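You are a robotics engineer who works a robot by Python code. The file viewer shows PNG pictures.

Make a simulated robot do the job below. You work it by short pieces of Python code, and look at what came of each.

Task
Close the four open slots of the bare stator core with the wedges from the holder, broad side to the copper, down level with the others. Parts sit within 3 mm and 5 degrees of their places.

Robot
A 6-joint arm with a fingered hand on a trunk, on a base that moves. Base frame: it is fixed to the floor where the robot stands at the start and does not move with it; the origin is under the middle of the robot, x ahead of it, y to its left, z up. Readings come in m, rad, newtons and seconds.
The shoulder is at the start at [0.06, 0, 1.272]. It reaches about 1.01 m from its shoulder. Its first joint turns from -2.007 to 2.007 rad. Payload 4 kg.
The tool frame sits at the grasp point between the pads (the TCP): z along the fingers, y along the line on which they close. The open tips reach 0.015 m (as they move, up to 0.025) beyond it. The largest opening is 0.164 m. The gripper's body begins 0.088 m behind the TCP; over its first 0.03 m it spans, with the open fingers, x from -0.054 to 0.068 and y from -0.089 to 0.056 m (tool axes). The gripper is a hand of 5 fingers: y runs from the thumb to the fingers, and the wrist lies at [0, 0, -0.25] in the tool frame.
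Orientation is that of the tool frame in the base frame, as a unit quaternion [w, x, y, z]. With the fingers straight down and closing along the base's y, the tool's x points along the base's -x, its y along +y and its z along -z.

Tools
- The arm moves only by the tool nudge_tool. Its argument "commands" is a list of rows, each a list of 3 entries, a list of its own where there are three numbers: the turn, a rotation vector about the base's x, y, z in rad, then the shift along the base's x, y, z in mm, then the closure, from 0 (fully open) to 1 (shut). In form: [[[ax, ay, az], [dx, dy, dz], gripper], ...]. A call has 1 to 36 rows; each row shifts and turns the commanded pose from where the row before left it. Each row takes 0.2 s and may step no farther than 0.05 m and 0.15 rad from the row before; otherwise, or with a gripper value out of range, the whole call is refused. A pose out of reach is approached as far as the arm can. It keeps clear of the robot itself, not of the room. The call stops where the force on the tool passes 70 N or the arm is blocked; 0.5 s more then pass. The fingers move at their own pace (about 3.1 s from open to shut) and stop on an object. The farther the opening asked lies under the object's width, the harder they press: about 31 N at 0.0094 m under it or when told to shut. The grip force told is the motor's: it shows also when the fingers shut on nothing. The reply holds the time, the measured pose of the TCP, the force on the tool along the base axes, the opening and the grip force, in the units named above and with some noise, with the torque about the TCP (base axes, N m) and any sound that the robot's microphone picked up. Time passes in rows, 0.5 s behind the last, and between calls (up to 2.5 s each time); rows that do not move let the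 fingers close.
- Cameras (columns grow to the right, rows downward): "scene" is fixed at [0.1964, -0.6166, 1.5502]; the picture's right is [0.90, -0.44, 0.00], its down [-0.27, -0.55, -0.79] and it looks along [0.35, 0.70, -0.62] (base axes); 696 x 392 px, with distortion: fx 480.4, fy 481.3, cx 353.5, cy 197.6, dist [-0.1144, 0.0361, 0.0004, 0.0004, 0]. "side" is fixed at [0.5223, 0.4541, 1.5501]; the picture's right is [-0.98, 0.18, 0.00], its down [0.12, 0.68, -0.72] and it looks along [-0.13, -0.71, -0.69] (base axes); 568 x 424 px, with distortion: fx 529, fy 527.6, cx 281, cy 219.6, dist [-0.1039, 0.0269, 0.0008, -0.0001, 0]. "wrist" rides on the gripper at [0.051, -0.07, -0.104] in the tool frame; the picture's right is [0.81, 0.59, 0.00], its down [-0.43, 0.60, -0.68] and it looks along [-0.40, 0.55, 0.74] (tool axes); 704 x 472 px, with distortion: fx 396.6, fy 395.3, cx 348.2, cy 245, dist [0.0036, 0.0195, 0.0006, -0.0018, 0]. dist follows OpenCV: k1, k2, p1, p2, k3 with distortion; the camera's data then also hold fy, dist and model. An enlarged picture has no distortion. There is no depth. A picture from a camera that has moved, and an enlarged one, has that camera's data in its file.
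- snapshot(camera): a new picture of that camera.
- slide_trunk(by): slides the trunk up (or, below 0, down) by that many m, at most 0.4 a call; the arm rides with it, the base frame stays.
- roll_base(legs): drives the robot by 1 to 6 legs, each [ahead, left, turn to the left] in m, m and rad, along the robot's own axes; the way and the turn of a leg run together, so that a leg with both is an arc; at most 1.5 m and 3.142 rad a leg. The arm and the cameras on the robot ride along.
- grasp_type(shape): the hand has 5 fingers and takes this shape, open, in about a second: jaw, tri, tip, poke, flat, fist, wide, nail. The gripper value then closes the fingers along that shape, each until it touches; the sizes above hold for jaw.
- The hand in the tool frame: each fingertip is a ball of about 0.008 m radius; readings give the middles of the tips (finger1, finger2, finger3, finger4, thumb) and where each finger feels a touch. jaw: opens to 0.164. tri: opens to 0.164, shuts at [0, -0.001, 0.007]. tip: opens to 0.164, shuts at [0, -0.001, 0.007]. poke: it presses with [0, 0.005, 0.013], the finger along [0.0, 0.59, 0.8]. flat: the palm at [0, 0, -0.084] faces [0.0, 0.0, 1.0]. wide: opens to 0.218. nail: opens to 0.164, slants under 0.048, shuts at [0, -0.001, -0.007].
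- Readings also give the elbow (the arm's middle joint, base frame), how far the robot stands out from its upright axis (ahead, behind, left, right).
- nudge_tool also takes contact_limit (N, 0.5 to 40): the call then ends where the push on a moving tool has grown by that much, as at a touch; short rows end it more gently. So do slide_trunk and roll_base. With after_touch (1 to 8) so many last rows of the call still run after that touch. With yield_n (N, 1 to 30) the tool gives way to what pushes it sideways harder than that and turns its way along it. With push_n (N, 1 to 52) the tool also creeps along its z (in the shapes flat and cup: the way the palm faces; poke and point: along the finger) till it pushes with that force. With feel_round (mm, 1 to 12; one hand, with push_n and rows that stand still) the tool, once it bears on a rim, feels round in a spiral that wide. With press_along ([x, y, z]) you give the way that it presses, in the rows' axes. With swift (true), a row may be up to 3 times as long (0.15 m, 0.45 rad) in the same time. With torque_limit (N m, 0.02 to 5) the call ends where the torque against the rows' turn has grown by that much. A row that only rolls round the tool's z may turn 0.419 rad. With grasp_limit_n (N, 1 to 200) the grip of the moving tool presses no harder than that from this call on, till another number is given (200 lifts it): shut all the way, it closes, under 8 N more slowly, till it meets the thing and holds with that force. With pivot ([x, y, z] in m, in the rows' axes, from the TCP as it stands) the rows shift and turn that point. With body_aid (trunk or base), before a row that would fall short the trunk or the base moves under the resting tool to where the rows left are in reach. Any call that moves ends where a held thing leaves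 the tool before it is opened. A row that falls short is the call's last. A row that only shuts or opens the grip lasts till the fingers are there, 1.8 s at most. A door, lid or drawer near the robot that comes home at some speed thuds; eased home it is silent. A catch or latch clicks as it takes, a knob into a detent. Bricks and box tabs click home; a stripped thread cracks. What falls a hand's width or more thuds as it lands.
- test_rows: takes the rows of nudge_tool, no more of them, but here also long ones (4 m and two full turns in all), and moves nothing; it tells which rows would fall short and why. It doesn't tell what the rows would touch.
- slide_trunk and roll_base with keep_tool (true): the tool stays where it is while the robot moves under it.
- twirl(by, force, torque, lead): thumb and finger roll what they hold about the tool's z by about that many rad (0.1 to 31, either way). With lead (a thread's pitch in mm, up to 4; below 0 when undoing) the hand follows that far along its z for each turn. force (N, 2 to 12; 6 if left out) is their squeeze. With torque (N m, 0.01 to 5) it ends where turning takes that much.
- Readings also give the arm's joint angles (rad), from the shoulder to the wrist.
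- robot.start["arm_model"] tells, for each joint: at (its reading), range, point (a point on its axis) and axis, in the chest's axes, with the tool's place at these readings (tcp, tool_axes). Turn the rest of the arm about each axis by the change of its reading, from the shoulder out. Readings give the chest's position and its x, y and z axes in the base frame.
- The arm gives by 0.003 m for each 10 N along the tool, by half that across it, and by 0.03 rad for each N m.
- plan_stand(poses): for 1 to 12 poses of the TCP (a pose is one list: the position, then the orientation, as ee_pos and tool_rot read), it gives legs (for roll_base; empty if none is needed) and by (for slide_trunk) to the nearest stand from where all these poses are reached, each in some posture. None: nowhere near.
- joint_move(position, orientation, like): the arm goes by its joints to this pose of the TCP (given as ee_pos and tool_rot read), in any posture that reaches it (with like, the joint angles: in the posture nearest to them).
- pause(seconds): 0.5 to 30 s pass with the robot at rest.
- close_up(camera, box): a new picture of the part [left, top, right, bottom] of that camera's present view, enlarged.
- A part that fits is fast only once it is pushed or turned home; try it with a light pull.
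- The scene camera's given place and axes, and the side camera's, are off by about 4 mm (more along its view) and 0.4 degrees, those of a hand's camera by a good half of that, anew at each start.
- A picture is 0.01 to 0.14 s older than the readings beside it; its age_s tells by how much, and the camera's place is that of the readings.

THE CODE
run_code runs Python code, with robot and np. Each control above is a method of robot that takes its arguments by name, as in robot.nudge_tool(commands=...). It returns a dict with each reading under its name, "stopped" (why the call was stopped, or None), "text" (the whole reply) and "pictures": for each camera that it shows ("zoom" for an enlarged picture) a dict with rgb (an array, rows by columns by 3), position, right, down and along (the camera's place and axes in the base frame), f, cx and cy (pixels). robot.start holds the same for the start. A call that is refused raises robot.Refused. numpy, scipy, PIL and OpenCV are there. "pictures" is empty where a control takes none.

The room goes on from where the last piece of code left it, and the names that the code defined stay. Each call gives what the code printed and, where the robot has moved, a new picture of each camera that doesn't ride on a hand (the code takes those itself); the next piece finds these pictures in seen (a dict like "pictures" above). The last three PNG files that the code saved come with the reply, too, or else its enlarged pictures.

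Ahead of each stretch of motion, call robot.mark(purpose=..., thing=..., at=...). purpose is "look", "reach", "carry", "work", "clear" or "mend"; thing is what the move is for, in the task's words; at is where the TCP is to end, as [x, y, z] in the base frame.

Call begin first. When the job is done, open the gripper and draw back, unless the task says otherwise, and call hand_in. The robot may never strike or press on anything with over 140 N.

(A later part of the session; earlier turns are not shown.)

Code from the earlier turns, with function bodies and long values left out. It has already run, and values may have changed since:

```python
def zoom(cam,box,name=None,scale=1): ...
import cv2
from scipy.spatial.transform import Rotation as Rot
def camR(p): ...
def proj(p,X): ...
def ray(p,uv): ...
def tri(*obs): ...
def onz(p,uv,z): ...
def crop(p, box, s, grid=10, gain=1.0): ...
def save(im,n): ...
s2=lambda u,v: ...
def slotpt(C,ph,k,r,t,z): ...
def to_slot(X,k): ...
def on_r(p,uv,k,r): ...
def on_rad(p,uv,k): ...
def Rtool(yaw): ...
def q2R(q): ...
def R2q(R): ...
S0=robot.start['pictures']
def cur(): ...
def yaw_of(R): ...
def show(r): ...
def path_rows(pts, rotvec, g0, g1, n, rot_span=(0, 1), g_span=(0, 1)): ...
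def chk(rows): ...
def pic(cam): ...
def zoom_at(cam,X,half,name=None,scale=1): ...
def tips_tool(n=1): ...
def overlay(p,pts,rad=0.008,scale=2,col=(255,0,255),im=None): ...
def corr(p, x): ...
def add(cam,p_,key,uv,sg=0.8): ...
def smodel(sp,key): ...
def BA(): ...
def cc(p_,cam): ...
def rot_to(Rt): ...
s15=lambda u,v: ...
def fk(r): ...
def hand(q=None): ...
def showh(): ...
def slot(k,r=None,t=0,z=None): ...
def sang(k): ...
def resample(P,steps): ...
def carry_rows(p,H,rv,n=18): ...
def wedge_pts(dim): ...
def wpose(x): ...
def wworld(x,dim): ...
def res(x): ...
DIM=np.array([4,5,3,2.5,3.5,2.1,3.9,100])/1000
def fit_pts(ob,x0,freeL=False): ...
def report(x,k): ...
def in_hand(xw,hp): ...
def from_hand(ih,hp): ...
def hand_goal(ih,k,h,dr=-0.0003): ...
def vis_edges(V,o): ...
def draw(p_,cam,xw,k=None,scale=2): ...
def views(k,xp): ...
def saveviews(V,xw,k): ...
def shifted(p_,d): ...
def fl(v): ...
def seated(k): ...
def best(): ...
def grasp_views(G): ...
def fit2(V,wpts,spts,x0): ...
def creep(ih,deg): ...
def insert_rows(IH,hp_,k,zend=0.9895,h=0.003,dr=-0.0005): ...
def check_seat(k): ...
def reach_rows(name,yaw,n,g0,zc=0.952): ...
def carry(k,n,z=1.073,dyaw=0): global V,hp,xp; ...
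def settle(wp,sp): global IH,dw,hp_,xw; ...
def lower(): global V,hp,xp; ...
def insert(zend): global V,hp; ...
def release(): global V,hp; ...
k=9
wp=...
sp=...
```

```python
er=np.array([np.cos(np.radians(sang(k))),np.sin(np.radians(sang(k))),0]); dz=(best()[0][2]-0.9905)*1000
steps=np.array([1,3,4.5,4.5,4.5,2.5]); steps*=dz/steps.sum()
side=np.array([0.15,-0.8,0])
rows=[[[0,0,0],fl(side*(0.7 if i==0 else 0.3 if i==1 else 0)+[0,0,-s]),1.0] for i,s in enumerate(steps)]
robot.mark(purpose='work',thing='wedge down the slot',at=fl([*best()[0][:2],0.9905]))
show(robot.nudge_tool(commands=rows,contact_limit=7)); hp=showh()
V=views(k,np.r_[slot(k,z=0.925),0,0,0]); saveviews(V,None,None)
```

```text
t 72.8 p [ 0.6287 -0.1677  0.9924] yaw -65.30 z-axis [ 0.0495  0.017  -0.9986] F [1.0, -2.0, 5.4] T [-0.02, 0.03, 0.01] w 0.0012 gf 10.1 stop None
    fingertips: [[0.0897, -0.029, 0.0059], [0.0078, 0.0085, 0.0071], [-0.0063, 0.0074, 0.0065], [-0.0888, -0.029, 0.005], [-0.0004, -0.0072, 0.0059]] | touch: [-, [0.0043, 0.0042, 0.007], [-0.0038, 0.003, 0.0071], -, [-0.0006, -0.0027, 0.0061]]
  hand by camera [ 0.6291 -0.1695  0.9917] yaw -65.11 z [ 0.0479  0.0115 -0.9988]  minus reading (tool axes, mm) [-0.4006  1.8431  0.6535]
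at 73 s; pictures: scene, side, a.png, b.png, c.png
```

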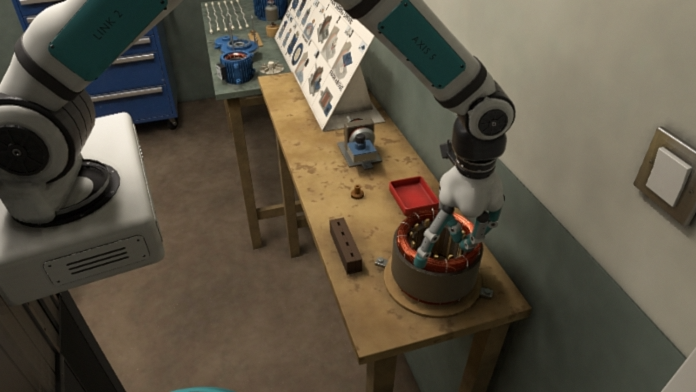

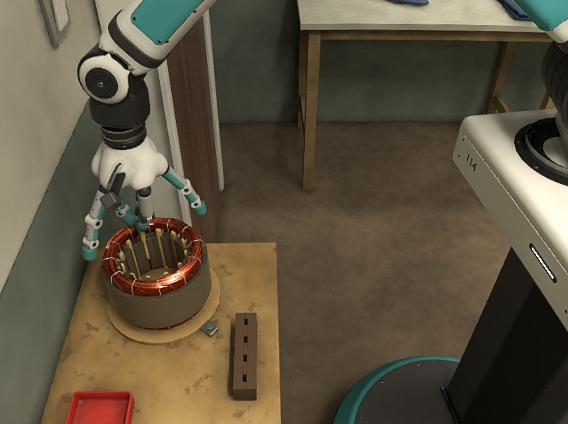

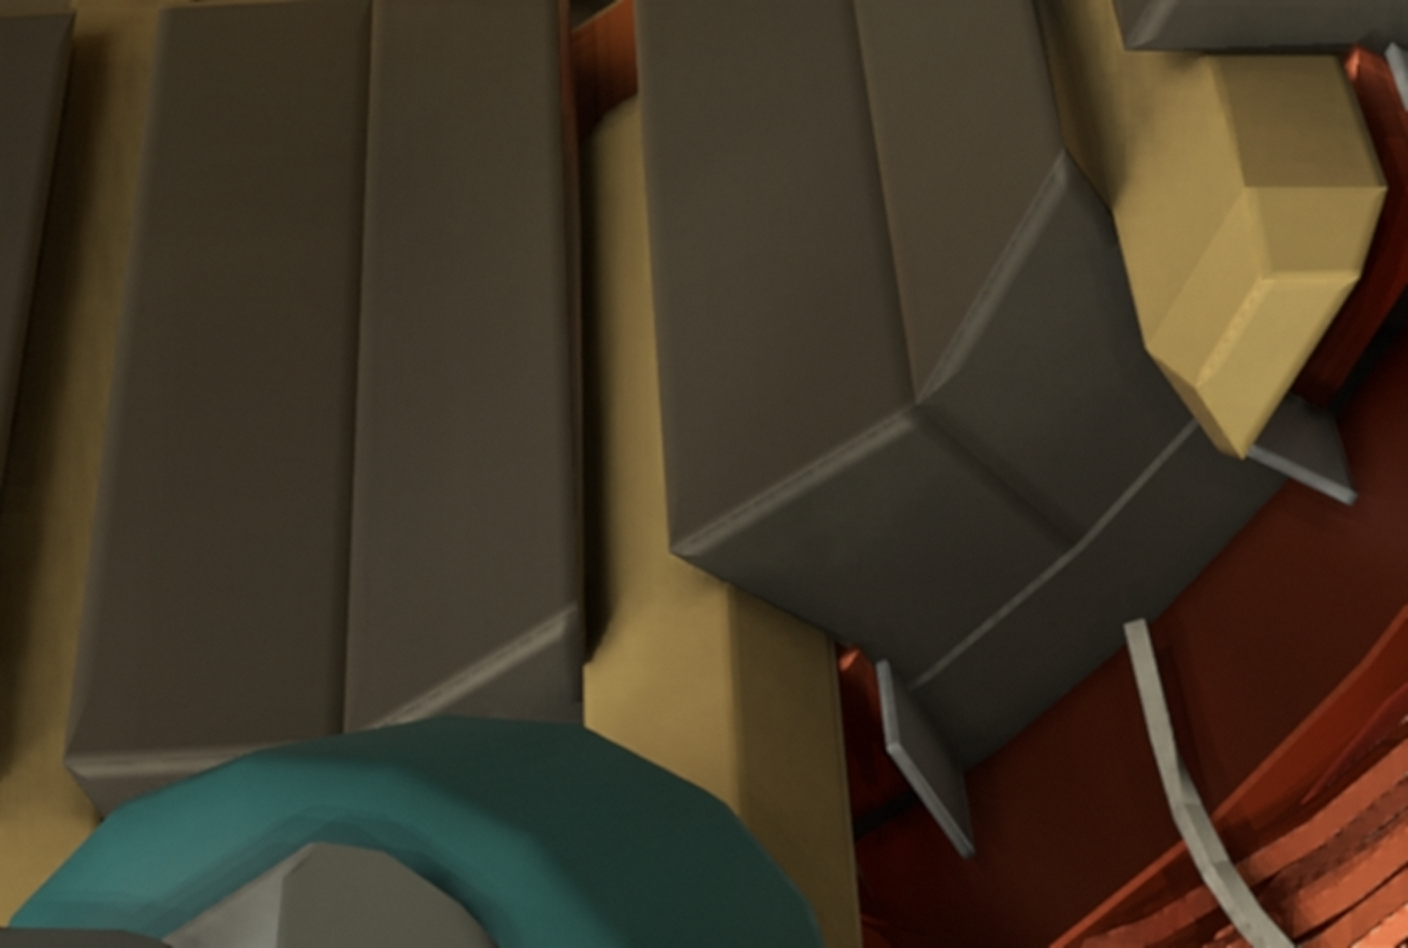

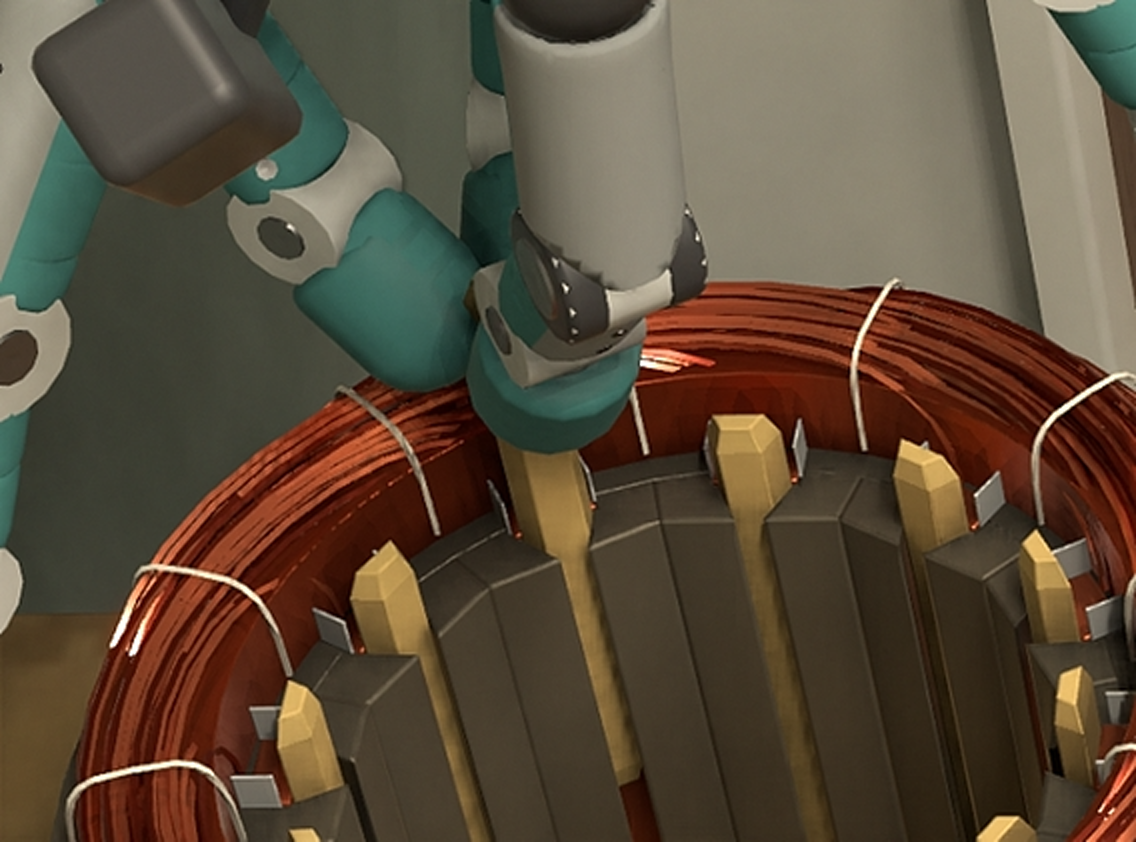

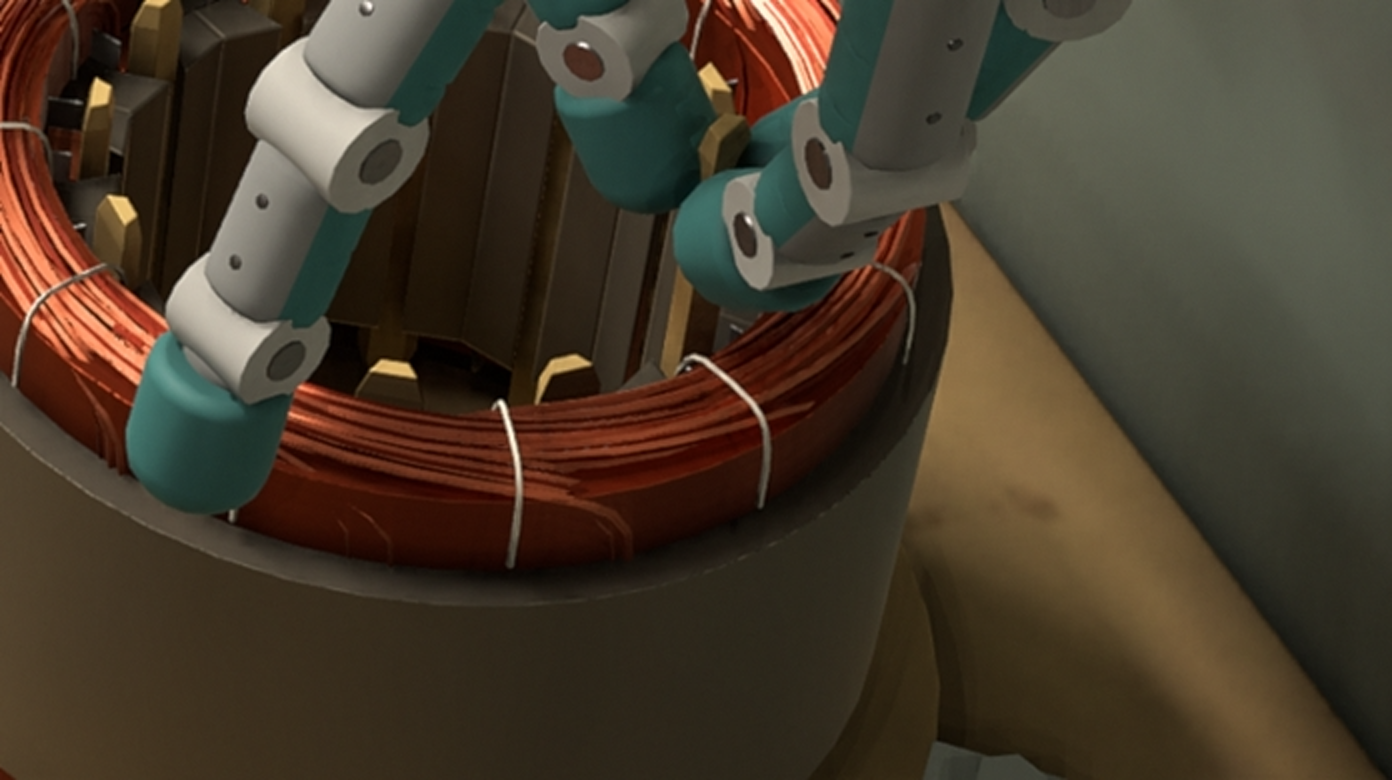

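```python
release()
```

```text
t 75.5 p [ 0.6291 -0.1676  0.9986] yaw -65.27 z-axis [ 0.0476  0.0166 -0.9987] F [-0.3, 0.4, -0.5] T [0.0, 0.01, -0.01] w 0.0191 gf 0.1 stop None
    fingertips: [[0.112, -0.0363, -0.0115], [0.0103, 0.0143, 0.0056], [-0.0114, 0.0136, 0.0065], [-0.1101, -0.036, -0.0077], [0.0, -0.0173, 0.0064]]
  hand by camera [ 0.6306 -0.1697  1.    ] yaw -65.08 z [ 0.047   0.0113 -0.9988]  minus reading (tool axes, mm) [ 0.5593  2.5182 -1.325 ]
at 76 s; pictures: scene, side, a.png, b.png, c.png
```

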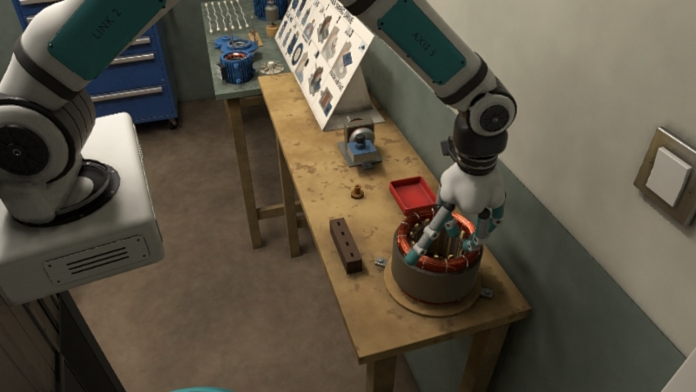

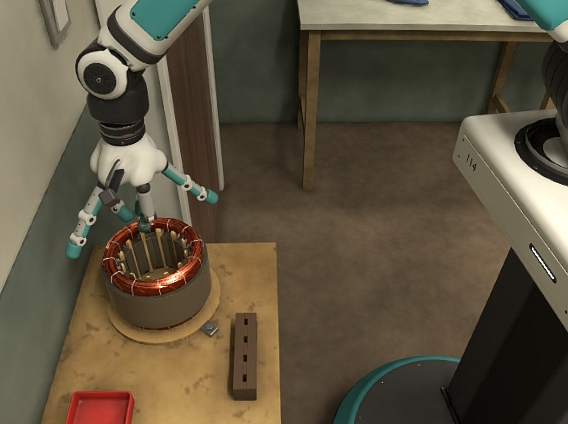

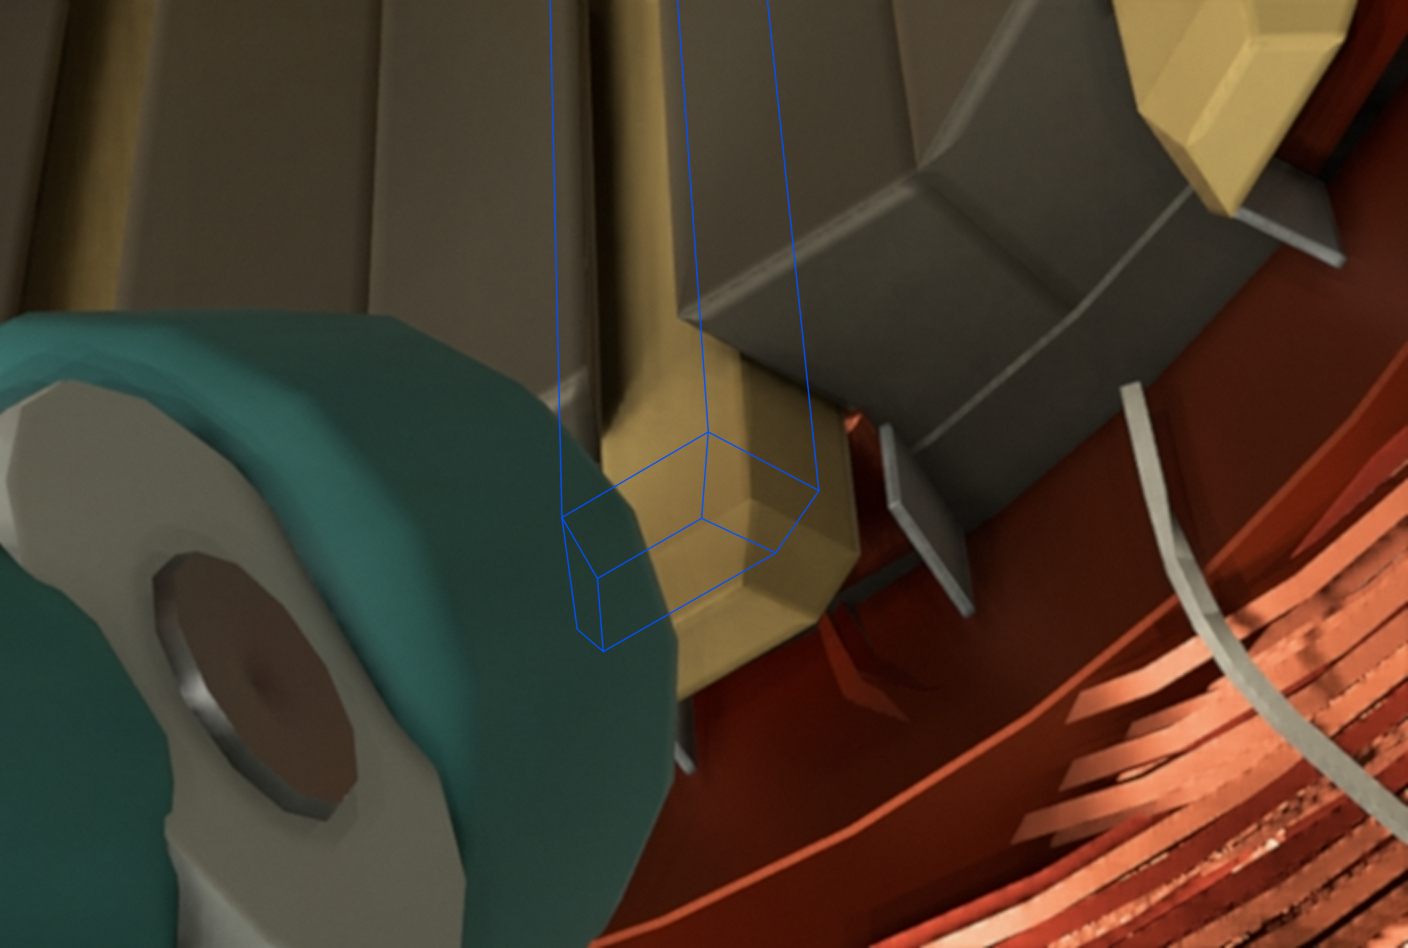

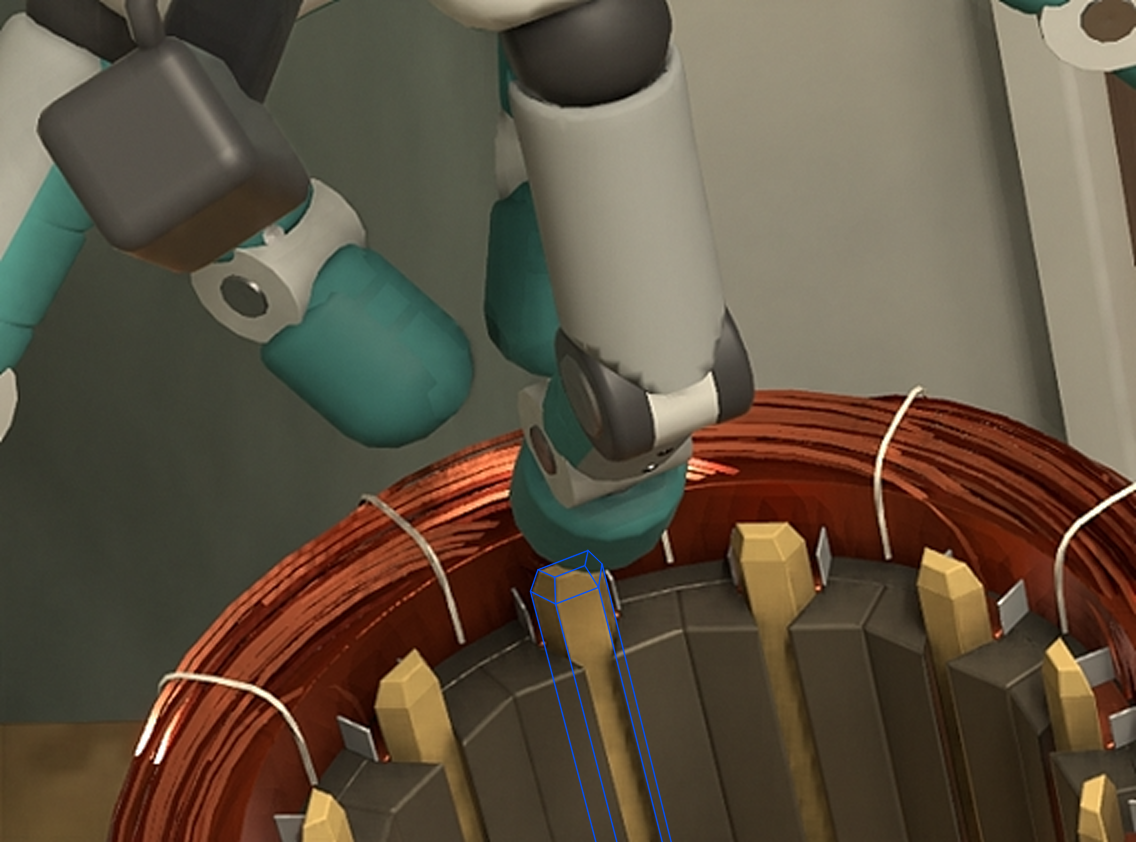

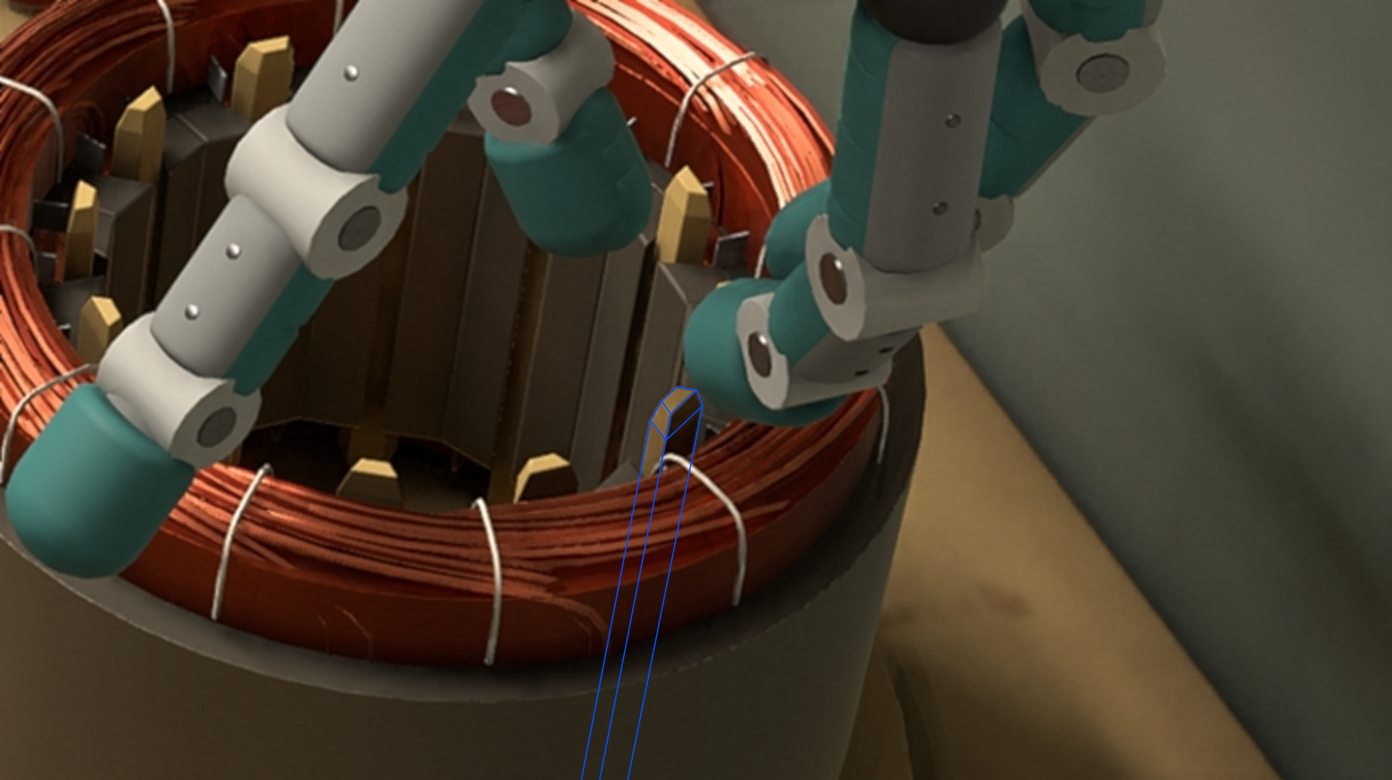

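```python
p,R=best(); E=np.array([0.48,-0.10,1.14])
rv=Rot.from_matrix(Rtool(-65)@R.T).as_rotvec()
rows,P=path_rows([p,p+[0,0,0.07],np.r_[(p[:2]+E[:2])/2,1.13],E],rv,0.89,0.0,15,g_span=(0.1,1)); chk(rows)
t=robot.test_rows(commands=rows)['text']; print(t); assert t.startswith('every')
robot.mark(purpose='clear',thing='stator core',at=fl(E))
show(robot.nudge_tool(commands=rows))
F1=zoom('side',[108,215,202,285]); F2=zoom('scene',[390,205,490,275])
def drawall(p_,cam):
    q=cc(p_,cam); im=cv2.resize(p_['rgb'],None,fx=2,fy=2,interpolation=cv2.INTER_CUBIC)
    for kk in (1,2,9,11):
        Vv=wworld(seated(kk),DIM)[12:]; uv=((proj(q,Vv)+.5)*2-.5)*16
        cv2.polylines(im,[uv.round().astype(np.int32)],True,(0,80,255),1,cv2.LINE_AA,4)
    return im
save(drawall(F1,'side'),'a.png'); save(drawall(F2,'scene'),'b.png')
d=[np.abs(cv2.GaussianBlur(seen_[ 'rgb'].astype(float),(5,5),1)-cv2.GaussianBlur(S0[c]['rgb'].astype(float),(5,5),1)).mean(2) for c,seen_ in (('scene',pic('scene')),('side',pic('side')))]
save(np.clip(np.hstack([d[0],d[1][:392]])*4,0,255).astype(np.uint8),'c.png')
```

```text
rows 15 max step 20.8 max turn 0.004
every row is in reach
fingertips at the last pose, as now bent (base frame): [[0.566, -0.019, 1.151], [0.494, -0.107, 1.133], [0.475, -0.116, 1.132], [0.364, -0.112, 1.147], [0.472, -0.083, 1.133]]
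t 79.2 p [ 0.4816 -0.0982  1.1395] yaw -65.18 z-axis [ 0.003   0.0048 -1.    ] F [-0.6, -0.2, -0.8] T [0.03, -0.02, 0.02] w 0.1068 gf 0.1 stop None
    fingertips: [[0.112, -0.0363, -0.0115], [0.0357, 0.0479, 0.0072], [-0.0356, 0.0498, 0.0063], [-0.1129, -0.0375, -0.0114], [0.0001, -0.0618, 0.0061]]
at 80 s; pictures: scene, side, a.png, b.png, c.png
```

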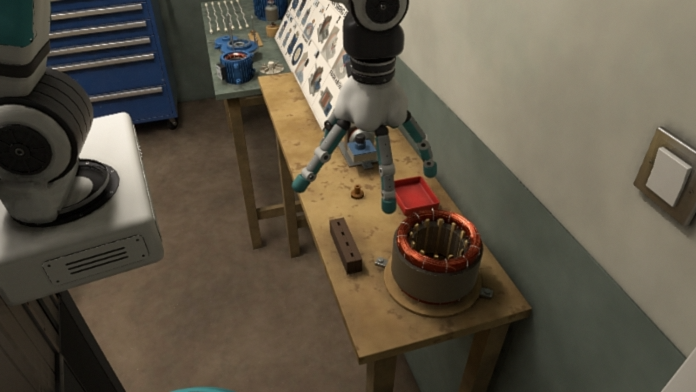

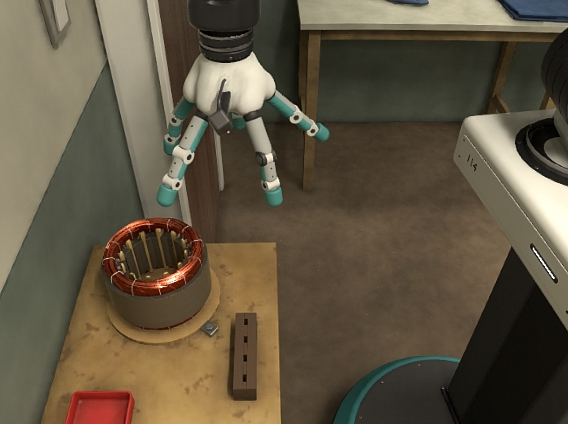

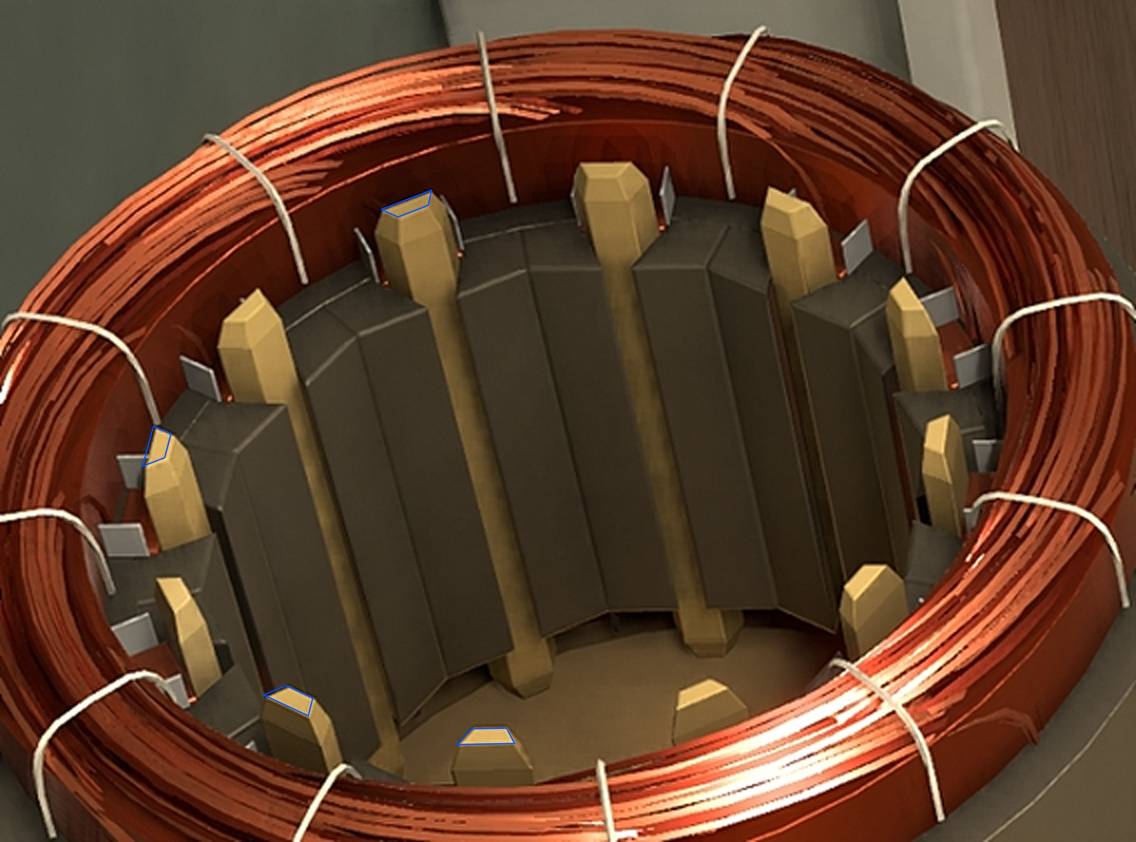

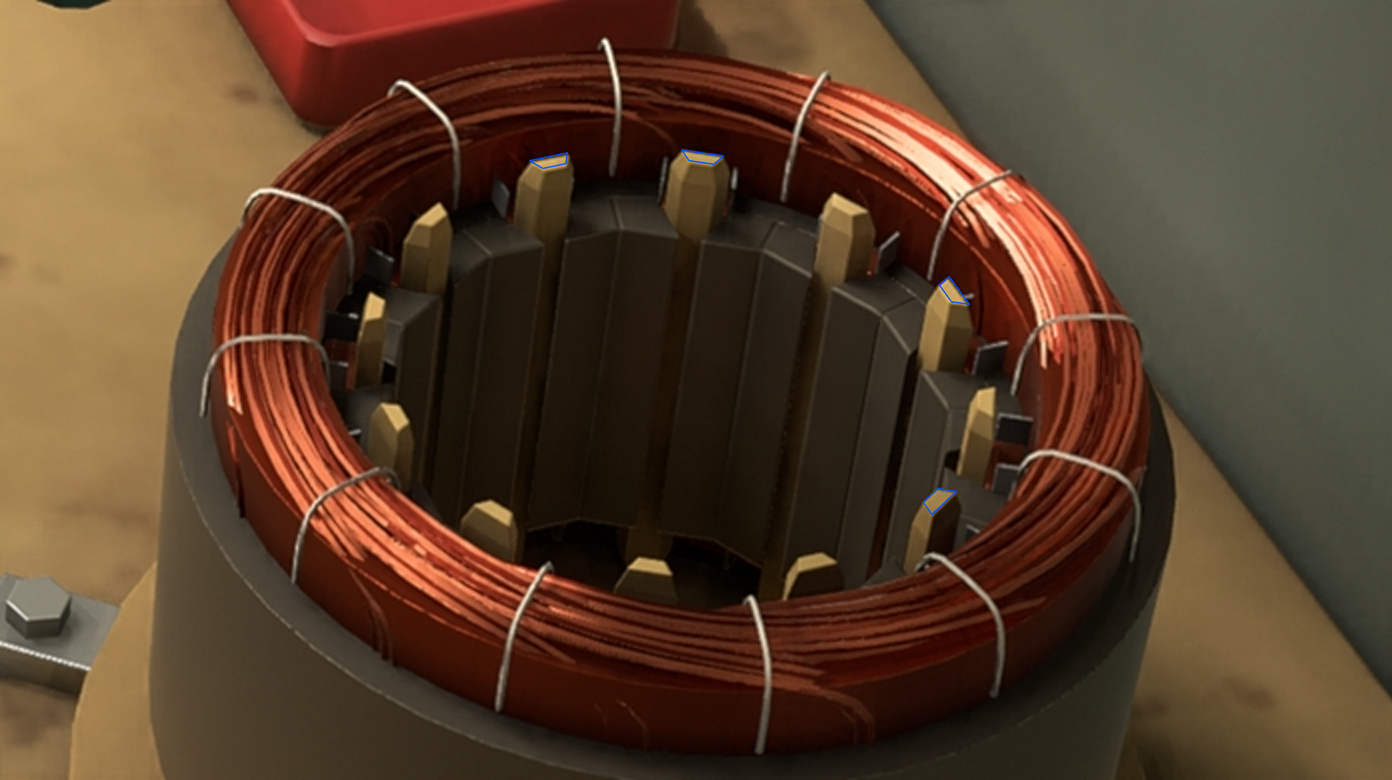

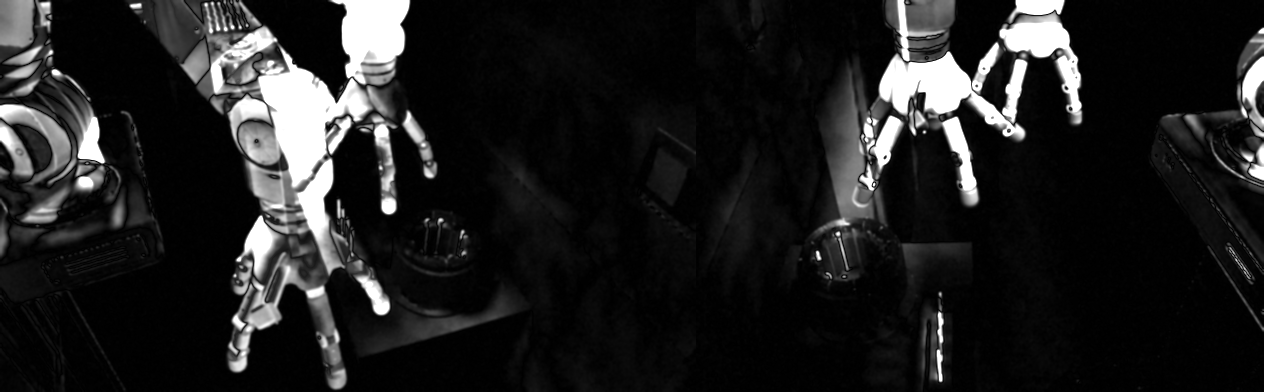

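Request:
hand_in()

```text
Handed in.
```

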